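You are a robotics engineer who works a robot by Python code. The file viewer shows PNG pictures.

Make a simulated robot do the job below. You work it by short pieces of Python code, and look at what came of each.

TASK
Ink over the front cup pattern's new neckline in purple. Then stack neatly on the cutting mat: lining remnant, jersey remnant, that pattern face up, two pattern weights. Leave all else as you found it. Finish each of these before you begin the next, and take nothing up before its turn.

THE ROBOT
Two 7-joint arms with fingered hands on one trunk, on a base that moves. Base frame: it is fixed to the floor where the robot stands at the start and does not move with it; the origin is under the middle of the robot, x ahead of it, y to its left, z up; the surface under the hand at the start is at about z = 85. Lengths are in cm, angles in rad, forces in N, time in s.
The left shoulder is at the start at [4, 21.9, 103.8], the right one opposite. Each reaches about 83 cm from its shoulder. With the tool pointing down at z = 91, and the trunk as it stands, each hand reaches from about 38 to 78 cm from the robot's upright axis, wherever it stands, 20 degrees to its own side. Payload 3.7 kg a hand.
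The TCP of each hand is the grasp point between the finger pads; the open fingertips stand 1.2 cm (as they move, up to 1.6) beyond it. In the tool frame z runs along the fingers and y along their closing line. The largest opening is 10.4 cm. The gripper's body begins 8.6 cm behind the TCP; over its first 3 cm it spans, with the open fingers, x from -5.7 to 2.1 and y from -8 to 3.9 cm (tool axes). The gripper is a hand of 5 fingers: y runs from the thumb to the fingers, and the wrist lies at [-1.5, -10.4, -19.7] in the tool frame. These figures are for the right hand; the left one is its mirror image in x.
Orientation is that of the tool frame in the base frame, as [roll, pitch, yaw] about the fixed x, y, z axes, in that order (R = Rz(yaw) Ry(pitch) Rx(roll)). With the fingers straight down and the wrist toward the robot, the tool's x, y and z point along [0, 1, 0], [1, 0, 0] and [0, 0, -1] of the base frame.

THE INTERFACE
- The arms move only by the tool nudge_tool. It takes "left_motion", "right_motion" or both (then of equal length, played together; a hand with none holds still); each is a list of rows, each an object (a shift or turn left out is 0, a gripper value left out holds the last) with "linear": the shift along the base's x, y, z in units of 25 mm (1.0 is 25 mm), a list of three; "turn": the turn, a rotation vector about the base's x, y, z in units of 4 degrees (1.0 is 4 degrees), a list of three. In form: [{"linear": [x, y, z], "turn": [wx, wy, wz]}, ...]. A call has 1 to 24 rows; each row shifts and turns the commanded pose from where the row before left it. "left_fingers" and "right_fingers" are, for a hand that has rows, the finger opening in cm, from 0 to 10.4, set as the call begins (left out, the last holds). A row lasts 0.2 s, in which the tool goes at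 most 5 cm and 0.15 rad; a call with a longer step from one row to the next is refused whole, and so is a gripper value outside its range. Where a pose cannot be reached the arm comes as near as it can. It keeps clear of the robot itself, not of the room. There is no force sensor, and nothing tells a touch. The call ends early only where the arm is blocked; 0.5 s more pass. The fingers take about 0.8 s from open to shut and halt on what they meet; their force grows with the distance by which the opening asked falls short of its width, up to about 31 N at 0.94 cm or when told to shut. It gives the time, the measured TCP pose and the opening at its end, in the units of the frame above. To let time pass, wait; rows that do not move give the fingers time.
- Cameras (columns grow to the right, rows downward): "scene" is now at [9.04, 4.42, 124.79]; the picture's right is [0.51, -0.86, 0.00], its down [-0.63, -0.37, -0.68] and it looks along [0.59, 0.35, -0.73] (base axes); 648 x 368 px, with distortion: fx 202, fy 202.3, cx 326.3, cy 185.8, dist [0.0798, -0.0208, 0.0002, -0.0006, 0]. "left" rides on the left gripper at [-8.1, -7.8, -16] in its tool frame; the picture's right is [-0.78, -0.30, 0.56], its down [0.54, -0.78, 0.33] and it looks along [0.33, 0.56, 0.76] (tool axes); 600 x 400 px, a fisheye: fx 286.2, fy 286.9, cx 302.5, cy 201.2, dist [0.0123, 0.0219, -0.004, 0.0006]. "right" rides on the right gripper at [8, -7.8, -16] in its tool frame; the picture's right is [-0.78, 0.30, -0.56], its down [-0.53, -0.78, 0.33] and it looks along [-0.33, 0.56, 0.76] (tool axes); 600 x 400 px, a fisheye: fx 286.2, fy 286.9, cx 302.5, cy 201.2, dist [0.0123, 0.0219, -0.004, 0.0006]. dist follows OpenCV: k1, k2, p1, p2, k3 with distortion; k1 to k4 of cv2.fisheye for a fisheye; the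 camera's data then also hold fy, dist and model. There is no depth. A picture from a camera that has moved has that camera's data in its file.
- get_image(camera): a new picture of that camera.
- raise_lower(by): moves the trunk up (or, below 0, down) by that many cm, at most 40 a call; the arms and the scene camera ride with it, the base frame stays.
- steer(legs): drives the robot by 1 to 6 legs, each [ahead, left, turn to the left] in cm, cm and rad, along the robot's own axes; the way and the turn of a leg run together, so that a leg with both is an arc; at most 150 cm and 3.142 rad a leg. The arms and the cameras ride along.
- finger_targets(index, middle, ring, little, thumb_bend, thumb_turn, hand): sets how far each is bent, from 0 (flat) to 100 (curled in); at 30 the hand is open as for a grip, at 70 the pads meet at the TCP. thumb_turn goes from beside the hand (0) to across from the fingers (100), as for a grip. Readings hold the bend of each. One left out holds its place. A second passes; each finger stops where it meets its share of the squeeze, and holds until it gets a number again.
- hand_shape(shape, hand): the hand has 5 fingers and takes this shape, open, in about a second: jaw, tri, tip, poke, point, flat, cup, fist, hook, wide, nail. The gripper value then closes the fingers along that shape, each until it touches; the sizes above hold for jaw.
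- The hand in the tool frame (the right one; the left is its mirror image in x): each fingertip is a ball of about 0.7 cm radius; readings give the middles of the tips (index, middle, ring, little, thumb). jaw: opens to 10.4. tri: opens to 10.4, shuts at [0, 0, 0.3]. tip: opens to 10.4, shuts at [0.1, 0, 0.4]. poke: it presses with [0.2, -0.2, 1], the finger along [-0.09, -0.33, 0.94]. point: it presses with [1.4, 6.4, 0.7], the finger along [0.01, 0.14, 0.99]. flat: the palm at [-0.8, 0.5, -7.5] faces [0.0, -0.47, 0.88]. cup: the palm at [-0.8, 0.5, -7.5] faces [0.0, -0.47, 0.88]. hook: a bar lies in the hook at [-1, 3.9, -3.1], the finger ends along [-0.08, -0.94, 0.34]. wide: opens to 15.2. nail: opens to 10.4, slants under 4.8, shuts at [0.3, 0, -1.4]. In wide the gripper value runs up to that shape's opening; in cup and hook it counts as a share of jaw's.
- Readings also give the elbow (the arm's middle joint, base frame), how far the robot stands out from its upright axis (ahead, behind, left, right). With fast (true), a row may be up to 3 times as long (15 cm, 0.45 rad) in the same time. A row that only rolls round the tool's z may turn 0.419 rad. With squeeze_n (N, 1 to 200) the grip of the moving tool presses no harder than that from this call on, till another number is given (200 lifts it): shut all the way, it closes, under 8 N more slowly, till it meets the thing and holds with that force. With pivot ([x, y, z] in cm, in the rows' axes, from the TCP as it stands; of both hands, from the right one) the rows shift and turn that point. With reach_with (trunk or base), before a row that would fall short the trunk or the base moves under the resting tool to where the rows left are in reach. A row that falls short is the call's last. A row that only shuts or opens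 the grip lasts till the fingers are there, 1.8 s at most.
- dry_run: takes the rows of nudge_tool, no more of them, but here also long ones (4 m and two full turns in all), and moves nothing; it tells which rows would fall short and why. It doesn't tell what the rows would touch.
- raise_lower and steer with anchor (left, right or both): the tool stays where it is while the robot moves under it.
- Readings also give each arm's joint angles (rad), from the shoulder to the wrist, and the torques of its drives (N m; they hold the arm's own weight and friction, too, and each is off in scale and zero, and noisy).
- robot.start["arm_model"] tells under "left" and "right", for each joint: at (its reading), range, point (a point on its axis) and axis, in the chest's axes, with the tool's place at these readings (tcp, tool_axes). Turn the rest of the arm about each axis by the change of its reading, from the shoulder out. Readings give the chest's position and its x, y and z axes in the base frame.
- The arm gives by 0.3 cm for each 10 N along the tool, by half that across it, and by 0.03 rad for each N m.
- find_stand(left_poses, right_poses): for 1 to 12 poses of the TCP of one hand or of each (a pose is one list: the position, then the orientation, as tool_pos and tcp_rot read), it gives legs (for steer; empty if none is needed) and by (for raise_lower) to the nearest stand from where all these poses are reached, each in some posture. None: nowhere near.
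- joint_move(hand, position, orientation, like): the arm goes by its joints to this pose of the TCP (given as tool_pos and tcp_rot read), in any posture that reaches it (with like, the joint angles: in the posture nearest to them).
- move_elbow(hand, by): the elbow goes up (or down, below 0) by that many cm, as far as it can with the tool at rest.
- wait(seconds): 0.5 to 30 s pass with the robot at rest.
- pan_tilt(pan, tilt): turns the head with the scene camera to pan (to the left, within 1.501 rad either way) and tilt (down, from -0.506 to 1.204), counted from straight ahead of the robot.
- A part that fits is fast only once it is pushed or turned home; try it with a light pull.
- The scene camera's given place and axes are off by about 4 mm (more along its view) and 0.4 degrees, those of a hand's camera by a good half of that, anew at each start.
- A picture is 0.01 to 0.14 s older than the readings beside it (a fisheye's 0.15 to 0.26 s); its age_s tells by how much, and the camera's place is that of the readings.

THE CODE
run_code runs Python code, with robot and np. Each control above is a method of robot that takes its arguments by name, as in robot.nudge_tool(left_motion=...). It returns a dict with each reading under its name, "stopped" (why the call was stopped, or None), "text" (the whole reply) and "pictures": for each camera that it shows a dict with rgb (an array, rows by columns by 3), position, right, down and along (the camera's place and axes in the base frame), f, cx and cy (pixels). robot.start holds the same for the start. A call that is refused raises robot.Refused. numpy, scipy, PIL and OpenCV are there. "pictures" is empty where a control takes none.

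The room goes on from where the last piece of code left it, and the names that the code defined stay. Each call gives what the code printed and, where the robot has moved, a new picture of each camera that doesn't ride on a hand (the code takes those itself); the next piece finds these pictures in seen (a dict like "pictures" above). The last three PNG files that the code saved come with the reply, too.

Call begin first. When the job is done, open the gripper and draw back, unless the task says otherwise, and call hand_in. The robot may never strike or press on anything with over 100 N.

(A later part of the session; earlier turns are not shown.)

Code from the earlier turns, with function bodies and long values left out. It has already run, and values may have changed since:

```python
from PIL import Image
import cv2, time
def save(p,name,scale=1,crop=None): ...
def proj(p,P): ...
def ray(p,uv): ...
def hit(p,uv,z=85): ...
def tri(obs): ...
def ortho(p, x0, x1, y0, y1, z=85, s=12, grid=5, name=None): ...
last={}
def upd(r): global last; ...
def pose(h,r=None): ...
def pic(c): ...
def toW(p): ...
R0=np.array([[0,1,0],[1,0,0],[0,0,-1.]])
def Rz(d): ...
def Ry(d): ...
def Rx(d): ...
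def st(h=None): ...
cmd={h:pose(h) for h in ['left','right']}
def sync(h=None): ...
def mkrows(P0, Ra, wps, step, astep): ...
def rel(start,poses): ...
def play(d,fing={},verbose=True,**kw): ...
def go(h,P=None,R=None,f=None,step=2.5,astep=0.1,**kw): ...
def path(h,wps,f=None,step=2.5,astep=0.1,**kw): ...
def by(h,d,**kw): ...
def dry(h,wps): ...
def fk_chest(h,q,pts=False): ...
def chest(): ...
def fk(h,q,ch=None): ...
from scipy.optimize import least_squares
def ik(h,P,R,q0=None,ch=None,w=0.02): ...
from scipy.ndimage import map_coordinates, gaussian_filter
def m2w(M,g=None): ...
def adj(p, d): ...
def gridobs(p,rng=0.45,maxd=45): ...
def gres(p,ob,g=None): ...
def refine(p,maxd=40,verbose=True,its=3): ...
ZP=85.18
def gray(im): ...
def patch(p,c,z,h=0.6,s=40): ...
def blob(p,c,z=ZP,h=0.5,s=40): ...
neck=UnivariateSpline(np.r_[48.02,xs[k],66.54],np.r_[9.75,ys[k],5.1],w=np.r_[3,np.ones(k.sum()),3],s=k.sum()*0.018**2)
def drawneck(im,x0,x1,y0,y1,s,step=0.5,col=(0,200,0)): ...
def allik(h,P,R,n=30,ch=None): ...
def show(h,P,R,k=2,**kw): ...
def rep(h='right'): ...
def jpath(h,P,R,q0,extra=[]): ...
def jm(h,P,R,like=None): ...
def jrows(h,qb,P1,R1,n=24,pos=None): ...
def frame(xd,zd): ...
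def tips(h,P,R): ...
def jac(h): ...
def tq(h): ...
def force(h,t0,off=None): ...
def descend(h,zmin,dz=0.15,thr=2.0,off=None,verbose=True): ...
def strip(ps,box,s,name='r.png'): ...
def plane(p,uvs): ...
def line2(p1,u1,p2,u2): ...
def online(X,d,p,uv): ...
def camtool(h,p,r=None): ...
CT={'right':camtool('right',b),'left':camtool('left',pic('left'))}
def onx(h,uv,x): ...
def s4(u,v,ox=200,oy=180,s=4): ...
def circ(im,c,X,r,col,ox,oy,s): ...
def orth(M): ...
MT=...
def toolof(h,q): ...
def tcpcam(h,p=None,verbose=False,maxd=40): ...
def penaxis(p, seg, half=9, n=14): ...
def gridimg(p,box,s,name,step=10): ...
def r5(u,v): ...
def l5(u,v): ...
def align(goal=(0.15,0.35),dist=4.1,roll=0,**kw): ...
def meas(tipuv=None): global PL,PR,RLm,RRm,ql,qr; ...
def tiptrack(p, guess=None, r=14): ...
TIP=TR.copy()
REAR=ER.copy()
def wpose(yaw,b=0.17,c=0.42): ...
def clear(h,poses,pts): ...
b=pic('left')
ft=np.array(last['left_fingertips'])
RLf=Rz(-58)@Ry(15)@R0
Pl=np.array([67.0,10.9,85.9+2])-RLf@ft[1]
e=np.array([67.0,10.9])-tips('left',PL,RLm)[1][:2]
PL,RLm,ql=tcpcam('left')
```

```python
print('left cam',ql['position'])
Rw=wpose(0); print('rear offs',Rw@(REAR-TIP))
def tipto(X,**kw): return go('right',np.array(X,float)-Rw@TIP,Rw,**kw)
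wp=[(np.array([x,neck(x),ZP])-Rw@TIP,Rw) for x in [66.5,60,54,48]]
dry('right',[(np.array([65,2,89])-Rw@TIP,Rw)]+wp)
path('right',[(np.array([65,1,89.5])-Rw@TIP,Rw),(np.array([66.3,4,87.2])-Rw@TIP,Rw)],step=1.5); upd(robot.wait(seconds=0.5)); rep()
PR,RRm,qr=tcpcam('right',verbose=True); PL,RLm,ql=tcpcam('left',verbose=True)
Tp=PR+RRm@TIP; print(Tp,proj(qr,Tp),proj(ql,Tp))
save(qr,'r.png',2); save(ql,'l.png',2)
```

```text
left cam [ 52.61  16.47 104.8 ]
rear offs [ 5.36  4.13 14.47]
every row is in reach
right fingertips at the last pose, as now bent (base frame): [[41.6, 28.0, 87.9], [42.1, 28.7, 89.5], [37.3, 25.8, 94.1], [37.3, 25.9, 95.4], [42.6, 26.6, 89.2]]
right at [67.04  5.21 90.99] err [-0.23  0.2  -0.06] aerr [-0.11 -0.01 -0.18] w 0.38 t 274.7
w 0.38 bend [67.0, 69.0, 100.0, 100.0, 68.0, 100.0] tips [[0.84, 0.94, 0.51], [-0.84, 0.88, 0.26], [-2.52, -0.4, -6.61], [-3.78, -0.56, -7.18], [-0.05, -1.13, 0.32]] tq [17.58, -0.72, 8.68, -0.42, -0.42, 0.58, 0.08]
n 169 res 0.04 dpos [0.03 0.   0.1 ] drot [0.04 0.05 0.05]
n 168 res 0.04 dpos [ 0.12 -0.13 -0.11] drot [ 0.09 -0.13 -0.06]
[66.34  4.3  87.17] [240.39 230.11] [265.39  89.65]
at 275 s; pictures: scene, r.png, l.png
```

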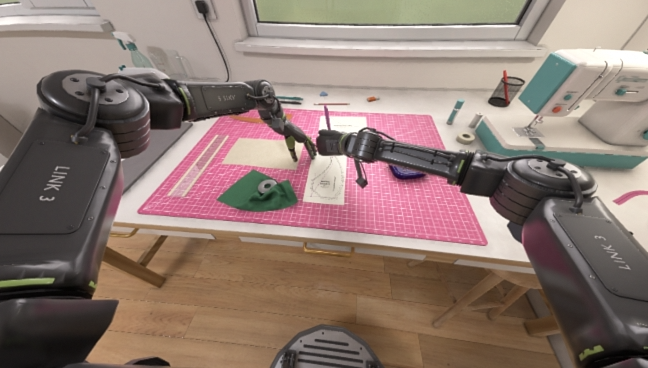

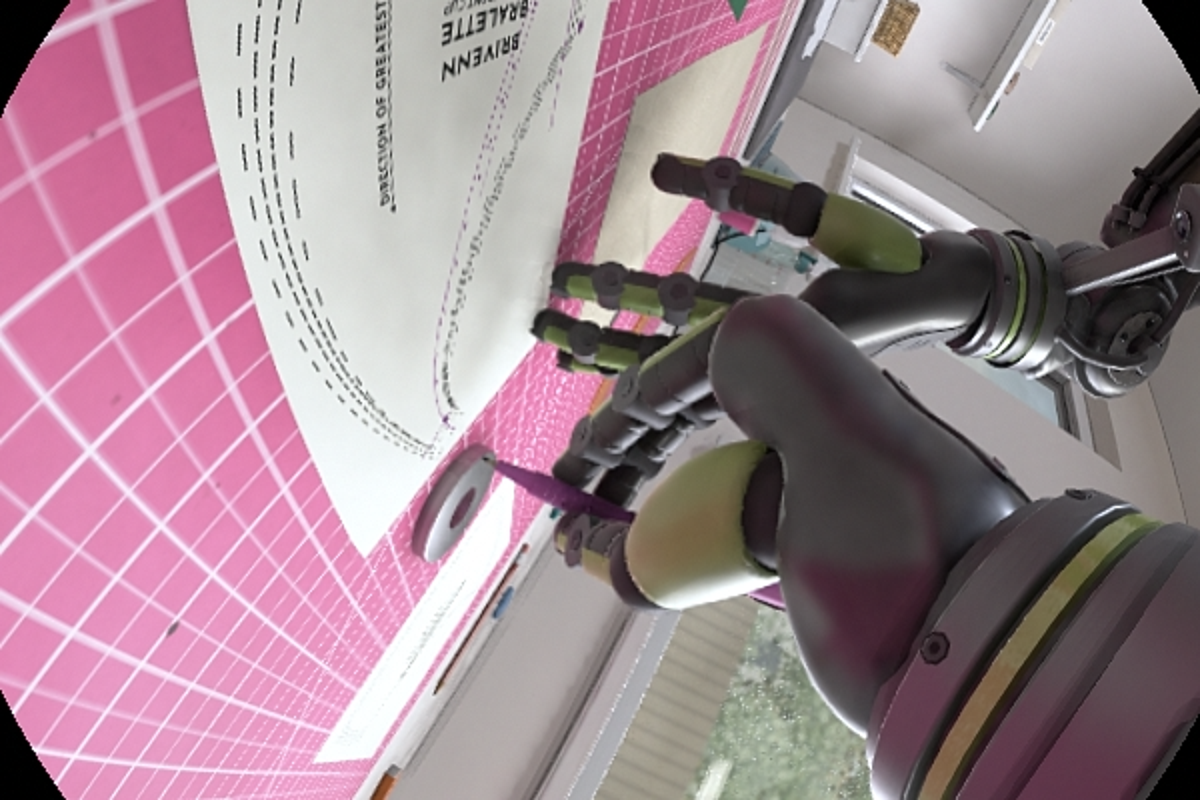

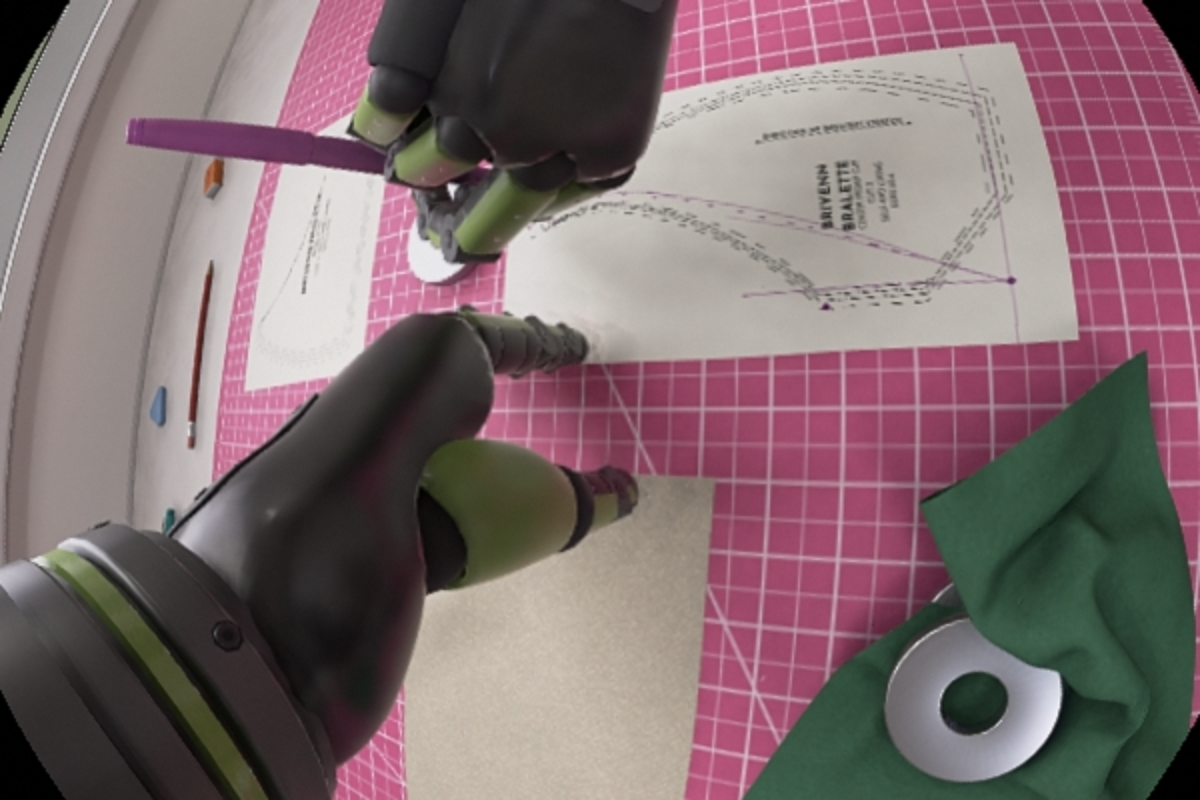

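```python
im=gridimg(qr,(210,190,330,280),9,None)
for t in [0,2,4]: circ(im,qr,Tp+RRm@(REAR-TIP)/15.97*t,0.05,(0,255,255),210,190,9)
circ(im,qr,[66.54,5.1,ZP],0.2,(0,255,0),210,190,9)
Image.fromarray(im).save('r.png')
im=gridimg(ql,(50,40,300,140),5,None)
for t in [0,7,10,13,15.97]: circ(im,ql,Tp+RRm@(REAR-TIP)/15.97*t,0.05,(0,255,255),50,40,5)
Image.fromarray(im).save('l.png')
```

```text
at 275 s; pictures: r.png, l.png
```

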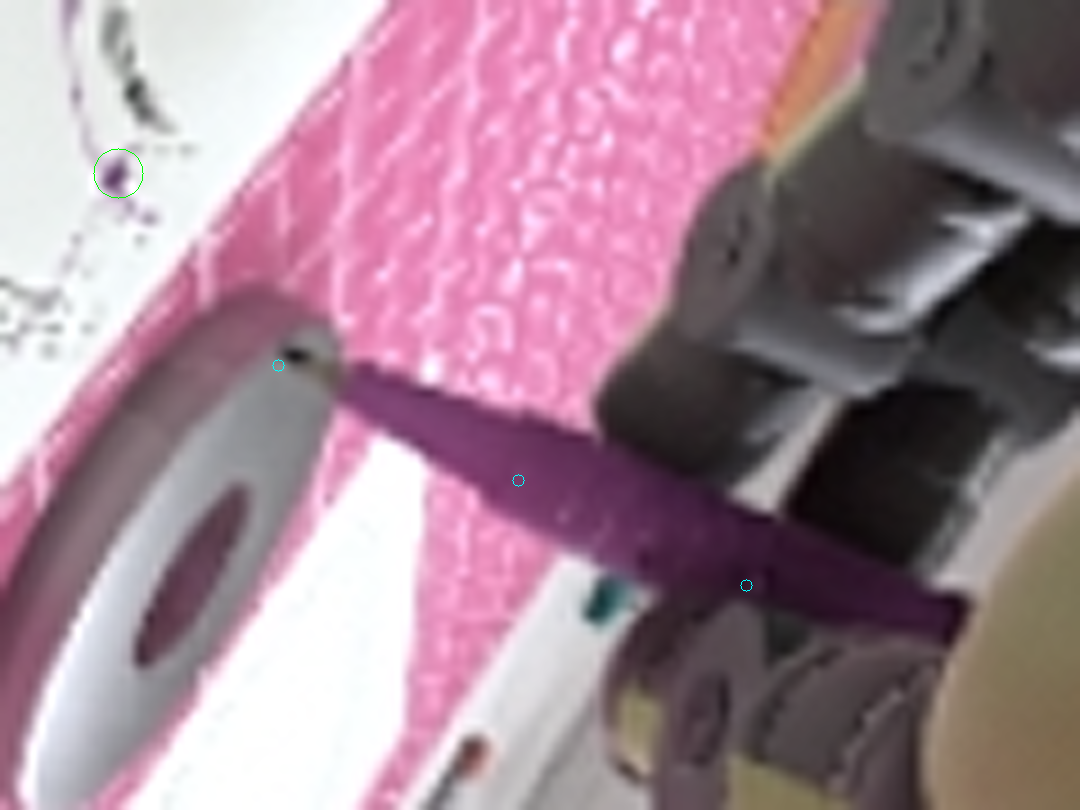

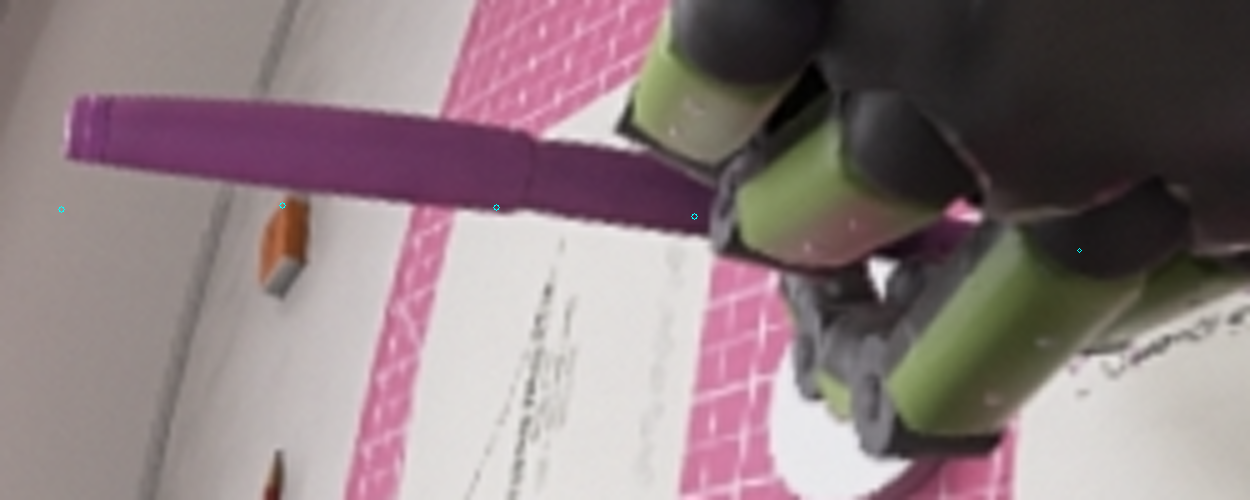

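```python
def r9(u,v): return s4(u,v,210,190,9)
def l5b(u,v): return s4(u,v,50,40,5)
X,d,s=line2(qr,[r9(284,353),r9(345,381),r9(510,458),r9(590,495)],ql,[l5b(72,127),l5b(300,150),l5b(520,171),l5b(700,197)])
T=online(X,d,qr,r9(284,353)); E=online(X,d,ql,l5b(72,127)); print(s,np.linalg.norm(T-E),T)
TIP=RRm.T@(T-PR); REAR=RRm.T@(E-PR); dd=(TIP-REAR)/np.linalg.norm(TIP-REAR); print(TIP,REAR,dd,TIP-4.1*dd, 'depth',np.linalg.norm(TIP-MT['right'][0]))
print(proj(qr,T-12.5*(T-E)/15.95)*2)
# move above the dot at 0.8 cm
def servo(X,n=2):
    global PR,RRm,qr
    for i in range(n):
        PR,RRm,qr=tcpcam('right'); T=PR+RRm@TIP; e=np.array(X)-T
        if np.linalg.norm(e)<0.04: break
        by('right',e,step=0.5,verbose=False); upd(robot.wait(seconds=0.5))
    PR,RRm,qr=tcpcam('right'); T=PR+RRm@TIP; print('tip',T,'cmd tip',cmd['right'][0]+Rw@TIP,'w',last['right_grip_width']); return T
T=servo([66.5,5.1,ZP+0.7]); PL,RLm,ql=tcpcam('left'); rep(); rep('left')
def nibview(name='r.png'):
    im=gridimg(qr,(200,185,290,255),12,None); T=PR+RRm@TIP
    circ(im,qr,T,0.04,(0,255,255),200,185,12); circ(im,qr,[T[0],T[1],ZP],0.04,(255,0,0),200,185,12)
    Image.fromarray(im).save(name)
nibview(); save(ql,'l.png',2)
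```

```text
0.7830352827588355 15.844462571388494 [66.54  4.51 87.1 ]
[ 3.96 -0.05  0.96] [-11.6    0.54  -1.92] [ 0.98 -0.04  0.18] [-0.06  0.1   0.21] depth 19.077804914541325
[777.65 586.13]
tip [66.51  5.05 85.88] cmd tip [66.32  4.85 86.01] w 0.52
w 0.52 bend [69.0, 69.0, 100.0, 100.0, 67.0, 100.0] tips [[0.88, 0.84, 0.42], [-0.84, 0.88, 0.26], [-2.52, -0.4, -6.61], [-3.78, -0.56, -7.18], [-0.13, -1.07, 0.25]] tq [17.02, -0.75, 8.47, -0.08, -0.42, 0.57, 0.08]
w 4.72 bend [21.0, 13.0, 7.0, 0.0, 33.0, 93.0] tips [[-0.78, 7.14, -0.27], [1.02, 8.83, -0.51], [3.1, 8.96, -1.53], [5.43, 7.88, -4.02], [-0.24, 0.98, 0.03]] tq [16.28, -1.39, 3.01, -1.47, -0.08, -0.14, -0.02]
at 278 s; pictures: scene, r.png, l.png
```

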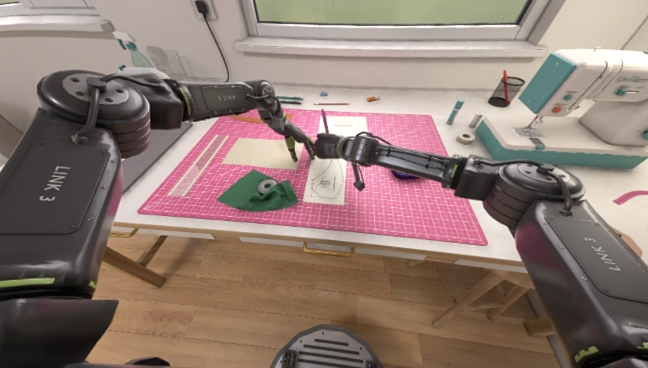

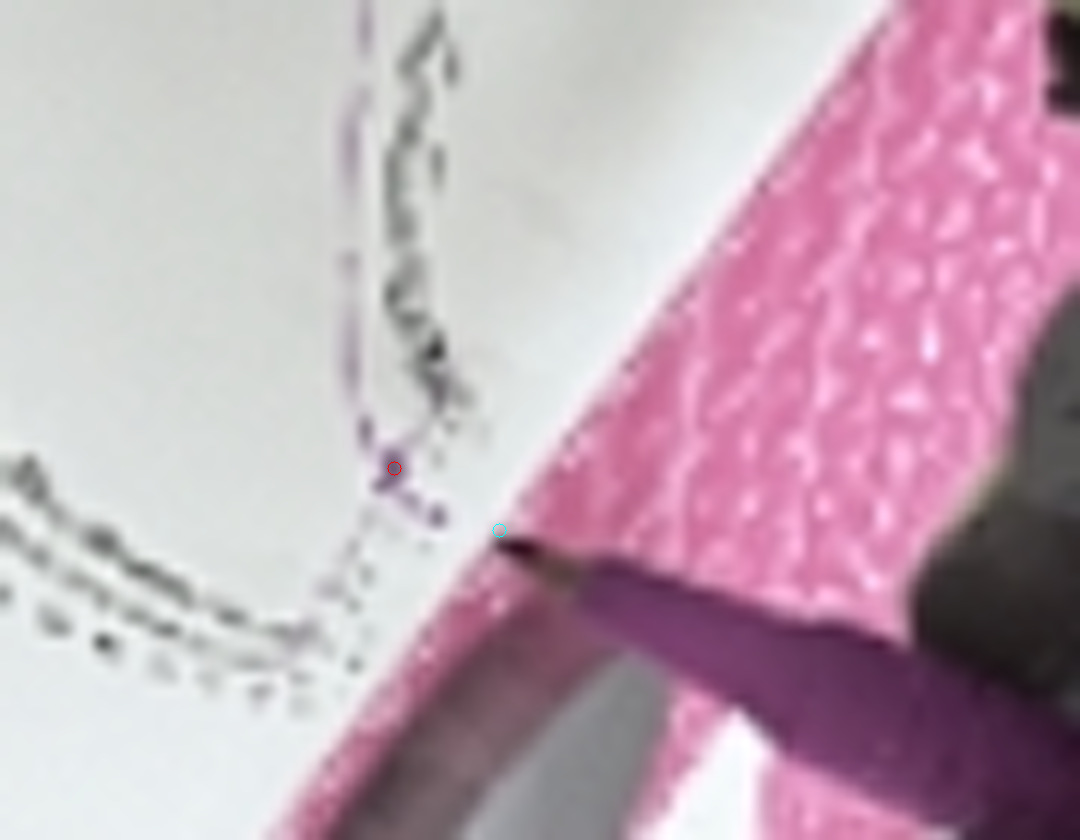

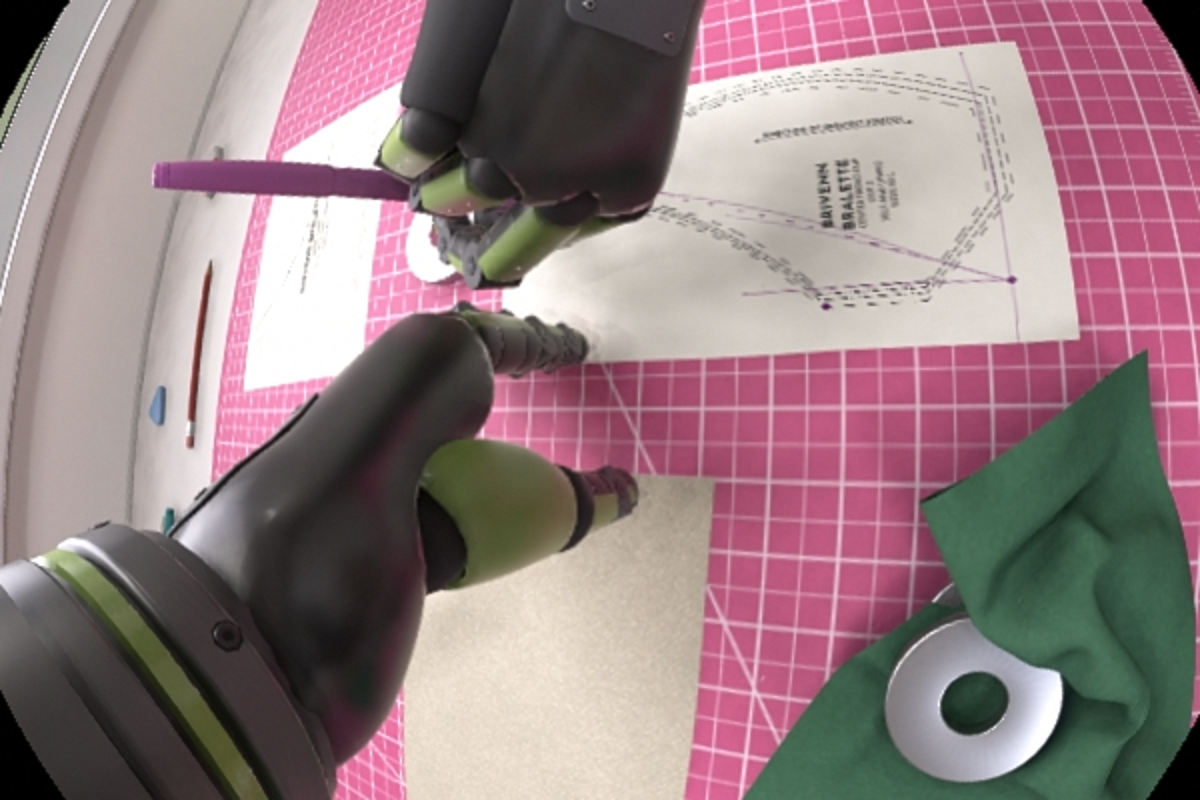

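```python
def nibpx(p,guess):
    # end of the dark nib, against pale paper
    s=8; x0,y0=int(guess[0])-7,int(guess[1])-7
    g=cv2.resize(p['rgb'][y0:y0+15,x0:x0+15].astype(np.float32),None,fx=s,fy=s,interpolation=cv2.INTER_CUBIC)[...,1]
    Y,X=np.indices(g.shape); U=x0+(X+.5)/s-.5; V=y0+(Y+.5)/s-.5
    ax=np.array([0.9,0.43]); t=(U-guess[0])*ax[0]+(V-guess[1])*ax[1]; n=-(U-guess[0])*ax[1]+(V-guess[1])*ax[0]
    k=(t>-2.5)&(t<4)&(abs(n)<3); gm=np.where(k,g,999); i=np.unravel_index(gm.argmin(),g.shape)
    w=np.maximum(g[i]+35-g,0)*(np.hypot(U-U[i],V-V[i])<1.6)
    c=np.array([(w*U).sum(),(w*V).sum()])/w.sum()
    return c-1.5*ax,g[i]
NIB=proj(CT['right'],TIP); print(NIB,nibpx(qr,NIB))
off=cmd['right'][0]+Rw@TIP-np.array([66.5,5.1,ZP+0.7]); print(off)
XS=np.r_[66.5,np.arange(65.5,48.4,-1.5),48.0]; reh=[]
for x0,x in zip(XS[:-1],XS[1:]):
    rows=[(np.array([xx,neck(xx),ZP+0.7])+off-Rw@TIP,Rw) for xx in np.linspace(x0,x,4)[1:]]
    play({'right':rows},verbose=False)
    upd(robot.wait(seconds=0.5)); PR,RRm,qr=tcpcam('right'); T=PR+RRm@TIP
    e=T-np.array([x,neck(x),ZP+0.7]); reh.append((x,e,tq('right'),qr))
    print(x,'err',e,'nib',nibpx(qr,NIB),'tq',tq('right'),'w',last['right_grip_width'],'Ltq',tq('left')[:2])
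print(last['t']); nibview(); save(qr,'r2.png',2); save(pic('left'),'l.png',2)
```

```text
[241.12 228.74] (array([241.7 , 229.67]), np.float32(13.687015))
[-0.18 -0.25  0.13]
65.5 err [ 0.02 -0.09  0.16] nib (array([241.41, 228.97]), np.float32(29.265533)) tq [16.77 -0.75  8.55 -0.29 -0.45  0.59  0.08] w 0.53 Ltq [16.3  -1.08]
64.0 err [-0.07 -0.03  0.07] nib (array([243.57, 229.92]), np.float32(51.857323)) tq [16.51 -0.4   8.71  0.37 -0.52  0.53  0.1 ] w 0.53 Ltq [16.12 -1.99]
62.5 err [-0.04 -0.04  0.18] nib (array([241.16, 228.78]), np.float32(54.2762)) tq [16.42 -0.96  8.82  0.46 -0.59  0.51  0.09] w 0.53 Ltq [16.22 -1.25]
61.0 err [-0.05 -0.09  0.12] nib (array([243.25, 228.56]), np.float32(44.538754)) tq [15.87 -1.19  8.73  0.28 -0.57  0.53  0.07] w 0.55 Ltq [15.99 -1.22]
59.5 err [-0.07 -0.05  0.05] nib (array([243.41, 228.77]), np.float32(32.649323)) tq [15.6  -1.02  8.75  0.48 -0.64  0.51  0.05] w 0.47 Ltq [16.1  -1.02]
58.0 err [-0.18 -0.03  0.18] nib (array([241.28, 228.43]), np.float32(57.949028)) tq [15.39 -1.48  8.85  0.69 -0.7   0.46  0.07] w 0.43 Ltq [15.5  -1.93]
56.5 err [-0.12 -0.08  0.17] nib (array([242.19, 229.02]), np.float32(47.230797)) tq [14.54 -1.21  8.75  0.86 -0.75  0.36  0.09] w 0.43 Ltq [16.34 -2.14]
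55.0 err [-0.06 -0.12  0.08] nib (array([242.08, 228.98]), np.float32(46.91221)) tq [14.51 -1.22  8.63  0.84 -0.78  0.41  0.07] w 0.43 Ltq [15.89 -1.07]
53.5 err [-0.1  -0.07  0.03] nib (array([242.19, 230.89]), np.float32(76.87873)) tq [14.28 -0.77  8.64  0.82 -0.83  0.37  0.05] w 0.45 Ltq [15.63 -0.91]
52.0 err [-0.1  -0.01  0.1 ] nib (array([241.45, 230.09]), np.float32(46.765053)) tq [14.01 -1.26  8.54  1.07 -0.88  0.38  0.07] w 0.43 Ltq [15.8  -0.57]
50.5 err [-0.04 -0.06  0.09] nib (array([241.26, 230.11]), np.float32(49.451454)) tq [13.78 -1.85  8.34  1.33 -0.94  0.28  0.08] w 0.43 Ltq [16.42 -1.43]
49.0 err [-0.12 -0.06  0.13] nib (array([241.45, 230.12]), np.float32(66.66297)) tq [13.44 -1.29  8.31  1.52 -0.95  0.28  0.07] w 0.43 Ltq [15.83 -1.71]
48.0 err [-0.1  -0.1   0.03] nib (array([242.16, 229.01]), np.float32(37.258926)) tq [12.5  -2.07  8.18  1.37 -1.01  0.24  0.1 ] w 0.54 Ltq [15.64 -0.72]
299.1
at 299 s; pictures: scene, r.png, r2.png, l.png
```

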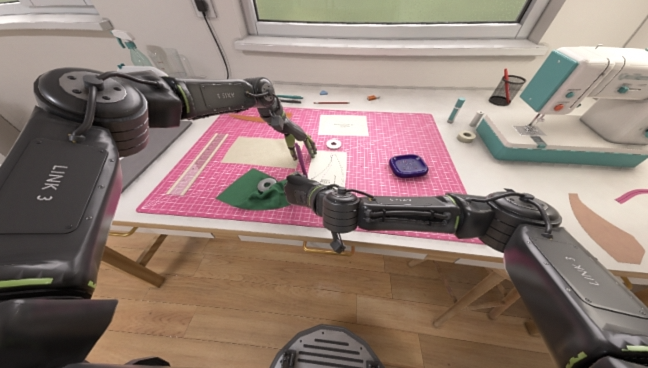

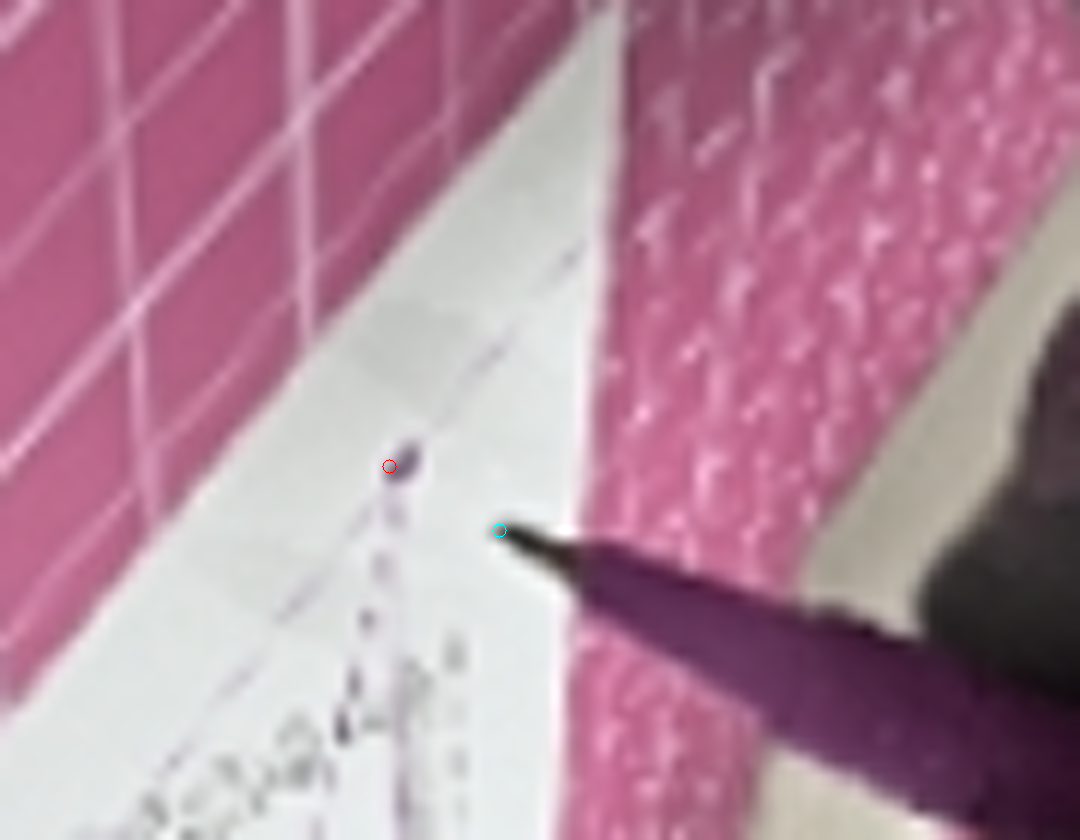

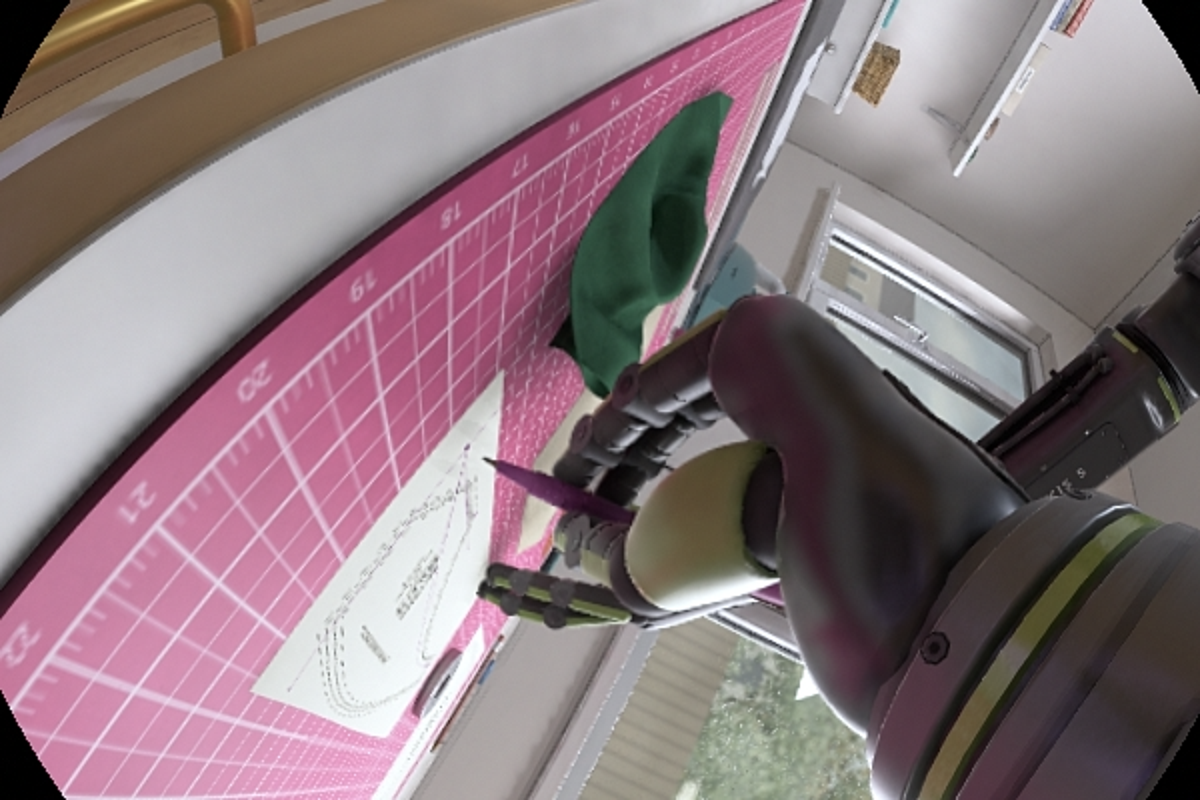

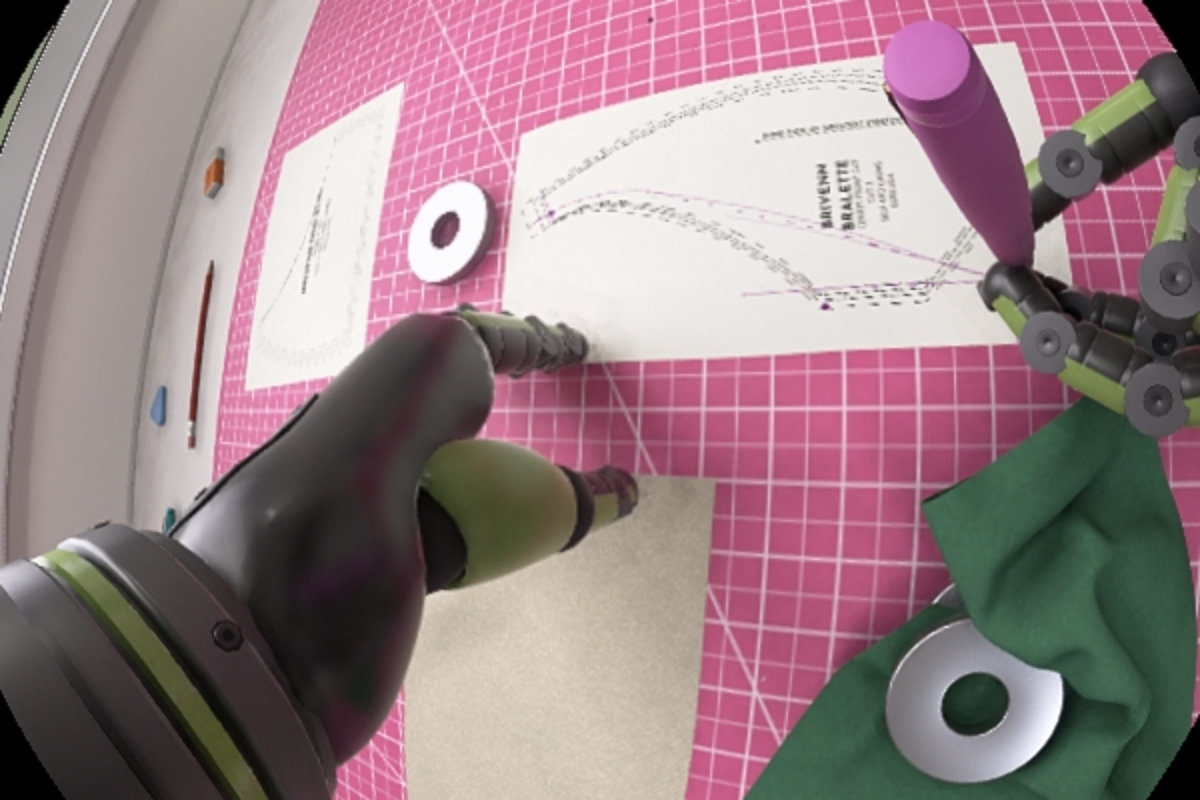

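```python
PL,RLm,ql=tcpcam('left'); PR,RRm,qr=tcpcam('right')
im=gridimg(ql,(430,0,550,150),7,None); T=PR+RRm@TIP; E=PR+RRm@REAR
for t in [0,4.1,6,9.9,13,15.84]: circ(im,ql,T+(E-T)/15.84*t,0.04,(0,255,255),430,0,7)
Image.fromarray(im).save('l.png')
im=gridimg(qr,(230,210,410,320),6,None)
for t in [0,2,4.1,6,12,13]: circ(im,qr,T+(E-T)/15.84*t,0.04,(0,255,255),230,210,6)
Image.fromarray(im).save('r.png')
```

```text
at 299 s; pictures: l.png, r.png
```

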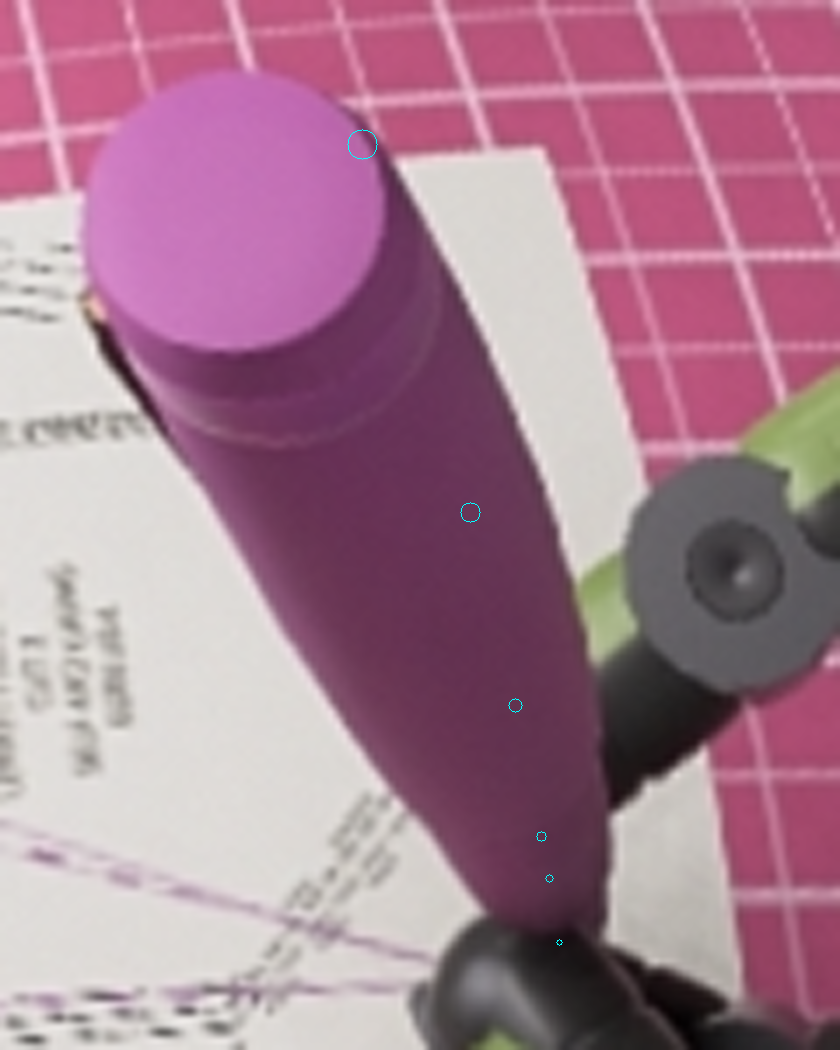

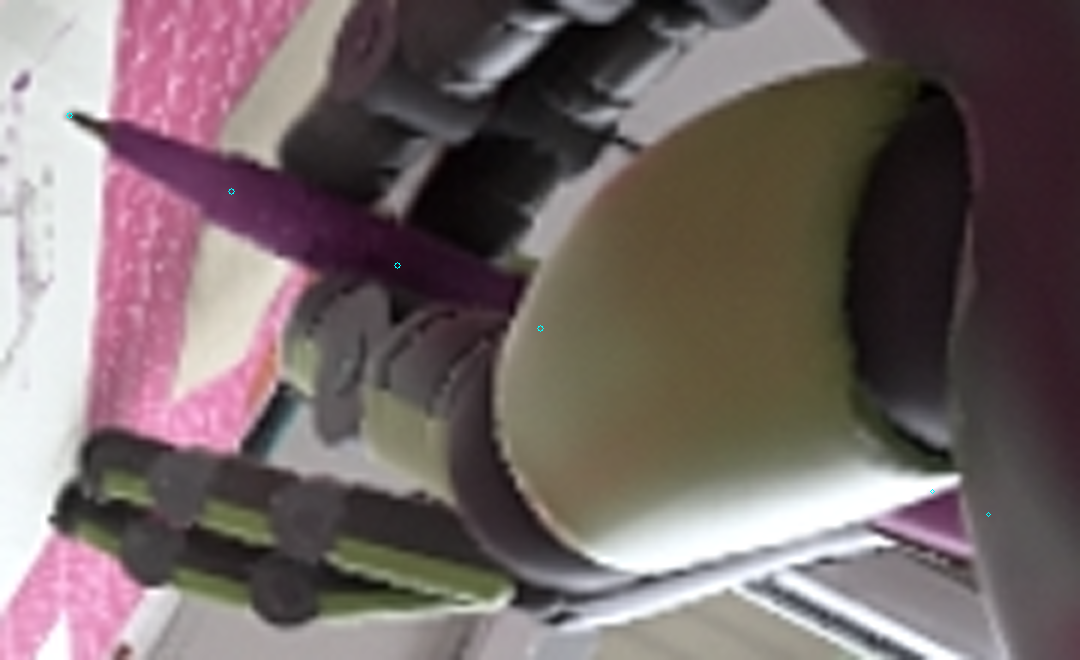

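```python
def penmask(p): return gaussian_filter(np.clip((125-p['rgb'][...,1].astype(float))/60,0,1),0.7)
REF=penmask(qr); NIB0=np.array([241.3,228.8]); AX=np.array([0.9,0.43]); AX/=np.linalg.norm(AX); NX=np.array([-AX[1],AX[0]])
tt,nn=np.meshgrid(np.arange(-3,30,0.5),np.arange(-11,11.1,0.5)); kk=abs(nn)<3.2+np.maximum(tt-4,0)*0.24; tt,nn=tt[kk],nn[kk]
def samp(M,d):
    U=NIB0+np.outer(tt+d[0],AX)+np.outer(nn+d[1]+d[2]*tt/30,NX); return map_coordinates(M,[U[:,1],U[:,0]],order=1)
REFV=samp(REF,[0,0,0]); nibd=np.zeros(3)
def nibfit(p):
    global nibd
    M=penmask(p); s=least_squares(lambda d:samp(M,d)-REFV,nibd,loss='soft_l1',f_scale=0.2,diff_step=None,x_scale=1.0,jac='3-point'); nibd=s.x
    return NIB0+s.x[0]*AX+s.x[1]*NX,s.x
print([nibfit(r[3])[1].round(1) for r in reh])
DEPTH=19.1
def tipnow():
    global PR,RRm,qr
    PR,RRm,qr=tcpcam('right',maxd=30); uv,d=nibfit(qr); T=qr['position']+ray(qr,uv)[0]*DEPTH
    return T,hit(qr,uv,ZP),d,PR+RRm@TIP
off=off+np.array([0.08,0.06,-0.11])
def cp(x,h,dy=0): return (np.array([x,neck(x)+dy,ZP+h])+off-Rw@TIP,Rw)
play({'right':[cp(x,1.0) for x in np.linspace(48,66.9,14)]+[cp(66.9,0.6),cp(66.7,0.45),cp(66.5,0.4)]},verbose=False); upd(robot.wait(seconds=0.5))
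T,Hh,d,Tn=tipnow(); print(T,d)
e=np.array([66.52,5.1,ZP+0.4])-T; by('right',[e[0],e[1],0],verbose=False); upd(robot.wait(seconds=0.5))
T,Hh,d,Tn=tipnow(); print(T,d); t0=tq('right'); nibview()
```

```text
[array([ 0.5,  0.5, -0.3]), array([ 1.6,  0.6, -0.5]), array([ 2. ,  0.5, -0.4]), array([ 2.1, -0.6, -0.1]), array([ 2.2, -0.5, -0.3]), array([ 1.4,  0.2, -0.9]), array([ 1.6,  0.4, -1.2]), array([ 1.7,  0.3, -0.9]), array([ 3.,  2., -2.]), array([ 1.1,  1.4, -1. ]), array([ 1.3,  1.5, -1. ]), array([ 1.1,  1.5, -0.9]), array([-0., -0.,  0.])]
[66.53  5.15 85.54] [ 0.27  1.17 -0.69]
[66.51  4.97 85.58] [ 0.99  1.82 -1.47]
at 305 s; pictures: scene, r.png
```

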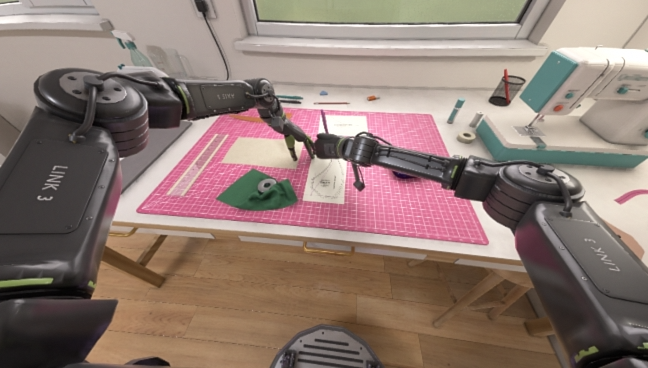

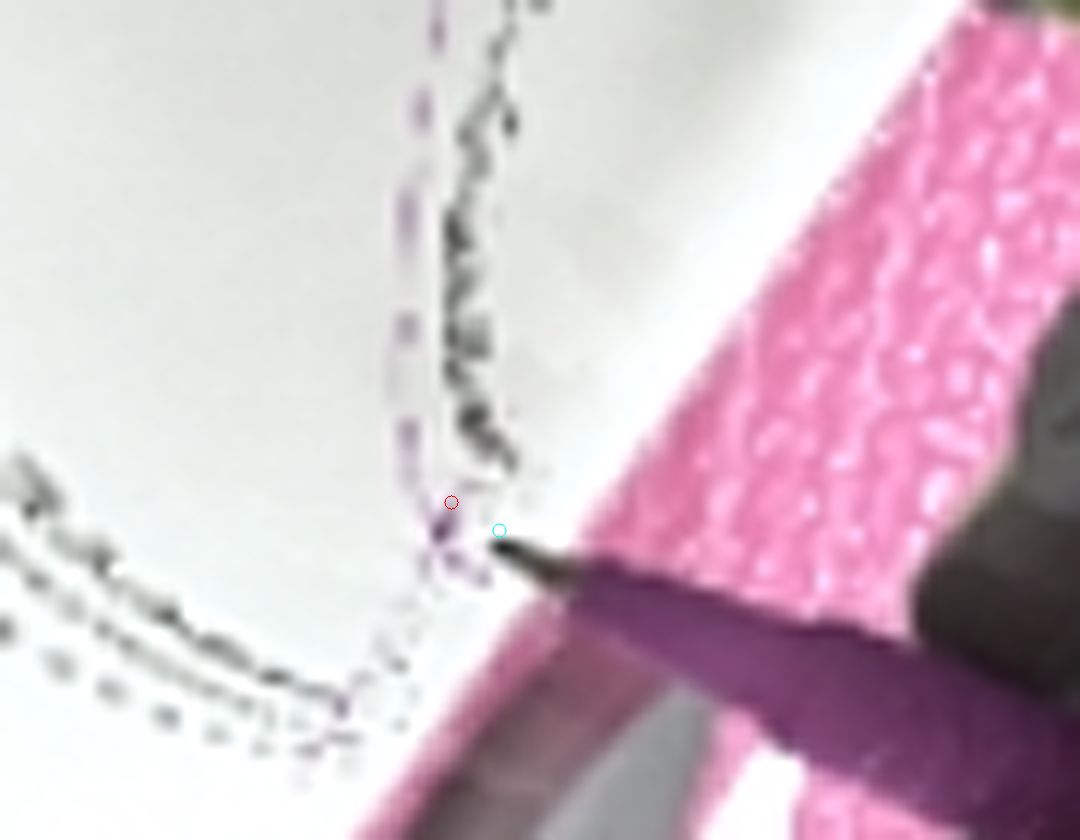

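```python
def nibfit(p):
    g=p['rgb'][...,1].astype(float); ts=np.r_[np.arange(2,7,1.),np.arange(9,27,1.5)]; ns=np.arange(-11,11.01,0.25); cs=[];ws=[];tk=[]
    for t in ts:
        U=NIB0+t*AX+np.outer(ns,NX); v=gaussian_filter(map_coordinates(g,[U[:,1],U[:,0]],order=1),1.0)
        hw=1.2+max(t-3,0)*0.22; c0=np.argmin(np.where(abs(ns)<3.5,gaussian_filter(v,hw*3),999)); lo=v[abs(ns-ns[c0])<hw*0.6].mean(); ed=[]
        for sg in (-1,1):
            k=(sg*(ns-ns[c0])>hw+1)&(sg*(ns-ns[c0])<hw+3.5)
            if not k.any(): break
            bg=np.median(v[k])
            if bg-lo<35: break
            h=(bg+lo)/2; i=c0
            while 0<i<len(ns)-1 and v[i]<h: i+=sg
            if i==c0: break
            ed.append(ns[i]-sg*0.25*(v[i]-h)/max(v[i]-v[i-sg],1e-6))
        if len(ed)==2: cs.append(np.mean(ed)); ws.append(ed[1]-ed[0]); tk.append(t)
    tk=np.array(tk);cs=np.array(cs)
    s=least_squares(lambda a:a[0]+a[1]*tk/30-cs,[0,0],loss='soft_l1',f_scale=0.3); n0,sl=s.x
    ta=np.arange(-5,5,0.2); U=NIB0+np.outer(ta,AX)+np.outer(n0+sl*ta/30,NX); v=map_coordinates(g,[U[:,1],U[:,0]],order=1)
    h=(v[:8].mean()+v.min())/2; i=np.argmax(v<h); t0=ta[i]
    return NIB0+t0*AX+n0*NX,np.array([t0,n0,sl])
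print([nibfit(r[3])[1].round(1) for r in reh])
T,Hh,d,Tn=tipnow(); print(T,d)
```

```text
[array([-0.2,  0.1, -0.1]), array([ 0. ,  0.1, -0.2]), array([-0.2,  0.1, -0.2]), array([ 0.2, -1. ,  0. ]), array([ 0.8, -0.9,  0. ]), array([ 0.2, -0. , -1. ]), array([ 0.4, -0.2, -0.2]), array([ 0.4, -0.2, -0.1]), array([ 1.2,  1.7, -1.5]), array([ 0.6,  1.3, -1.3]), array([ 0.8,  1.3, -1.4]), array([ 0.8,  1.3, -1.3]), array([ 0. , -0. , -0.6])]
[66.49  4.99 85.52] [ 0.2   1.29 -1.05]
at 305 s; pictures: none, as the robot has not moved
```

```python
by('right',[0.02,0.08,-0.1],verbose=False); upd(robot.wait(seconds=0.5)); T,Hh,d,Tn=tipnow(); print(T,d); t0=tq('right')
for i in range(6):
    e=np.array([66.52,5.1])-T[:2]; e=np.where(abs(e)>0.05,e*0.6,0) if T[2]>ZP+0.1 else np.zeros(2)
    by('right',[e[0],e[1],-0.1],verbose=False); upd(robot.wait(seconds=0.5)); T,Hh,d,Tn=tipnow(); F=force('right',t0,Rw@TIP)
    print('cmd',cmd['right'][0]+Rw@TIP-off,'tip',T,'nom',Tn,'d',d,'F',F,'w',last['right_grip_width'])
    if F[2]>1.3 or Tn[2]<ZP-0.2: break
nibview()
```

```text
[66.56  5.1  85.4 ] [ 0.    1.28 -1.05]
cmd [66.51  5.12 85.38] tip [66.54  5.1  85.29] nom [66.48  5.16 85.29] d [-0.2   1.25 -0.94] F [ 0.08  0.15 -0.27] w 0.41
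cmd [66.51  5.12 85.28] tip [66.52  5.12 85.16] nom [66.51  5.11 85.2 ] d [-0.6  -0.11 -0.32] F [-1.89 -1.31  2.01] w 0.41
at 308 s; pictures: scene, r.png
```

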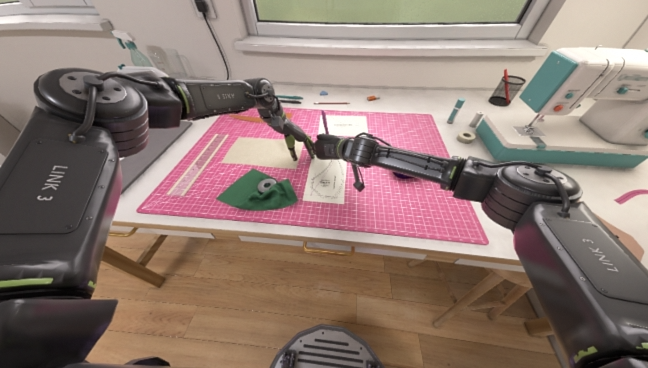

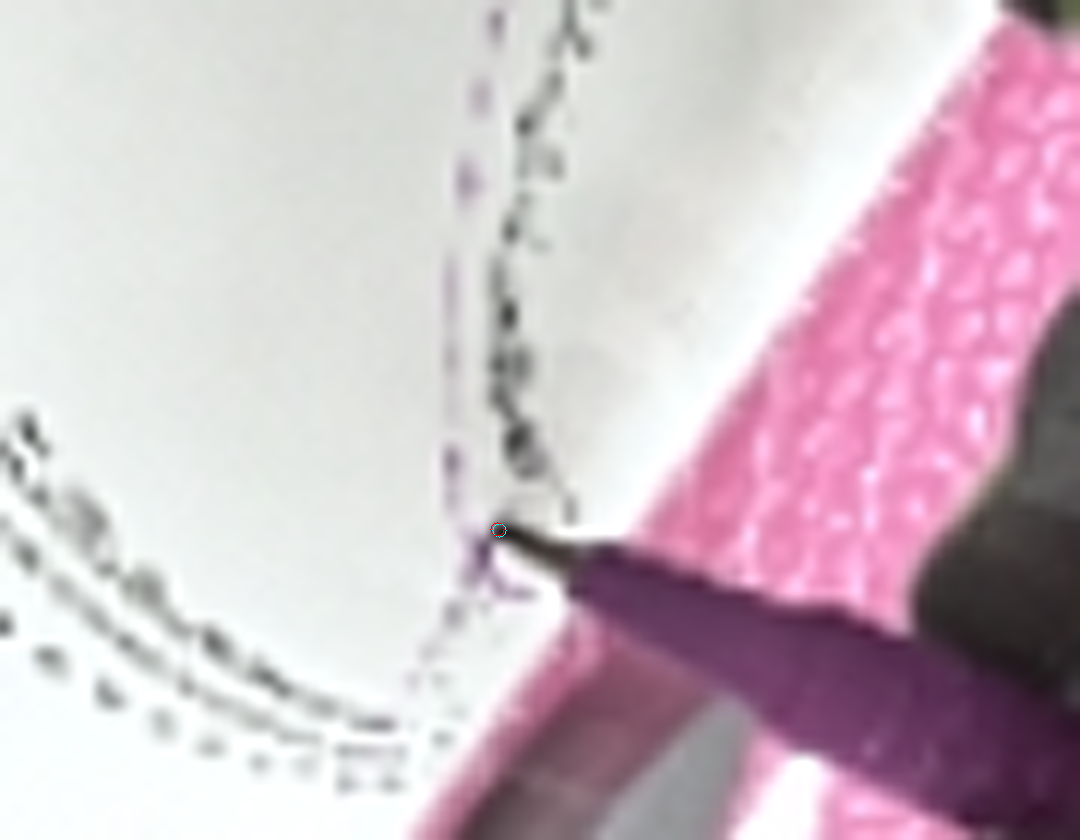

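```python
p=pic('right')
for md in [22,30,40]:
    q=refine(p,maxd=md); print(md,proj(q,[66.54,5.1,ZP]),hit(q,s4(483,555,200,185,12),ZP))
PL,RLm,ql=tcpcam('left',verbose=True); print(blob(ql,(48.02,9.75)),blob(ql,(54.65,10.47)))
a=drawneck(ortho(ql,45,70,-2,14,z=ZP,s=40),45,70,-2,14,40); b=drawneck(ortho(q,45,70,-2,14,z=ZP,s=40),45,70,-2,14,40)
Image.fromarray(np.hstack([a,b])).save('o1.png'); rep(); rep('left')
```

```text
n 84 res 0.03 dpos [0.   0.02 0.01] drot [0.02 0.09 0.05]
22 [240.85 228.89] [66.61  4.97 85.18]
n 116 res 0.05 dpos [0.01 0.02 0.02] drot [0.05 0.07 0.07]
30 [240.87 228.97] [66.6   4.97 85.18]
n 118 res 0.05 dpos [0.01 0.02 0.02] drot [0.05 0.07 0.08]
40 [240.86 228.96] [66.6   4.97 85.18]
n 164 res 0.04 dpos [ 0.07 -0.1  -0.07] drot [ 0.04  0.01 -0.03]
[48.15  9.81 85.18] [54.79 10.47 85.18]
w 0.41 bend [68.0, 69.0, 100.0, 100.0, 68.0, 100.0] tips [[0.93, 0.78, 0.4], [-0.99, 0.9, 0.42], [-2.52, -0.4, -6.61], [-3.78, -0.56, -7.18], [0.03, -1.03, 0.38]] tq [17.06, -1.49, 8.17, -0.61, -0.28, 0.6, 0.05]
w 4.72 bend [21.0, 12.0, 7.0, 0.0, 33.0, 93.0] tips [[-0.78, 7.14, -0.27], [1.07, 8.9, -0.47], [3.1, 8.96, -1.53], [5.43, 7.88, -4.02], [-0.24, 0.98, 0.03]] tq [15.25, -1.51, 3.0, -1.6, -0.11, 0.06, -0.1]
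at 308 s; pictures: o1.png
```

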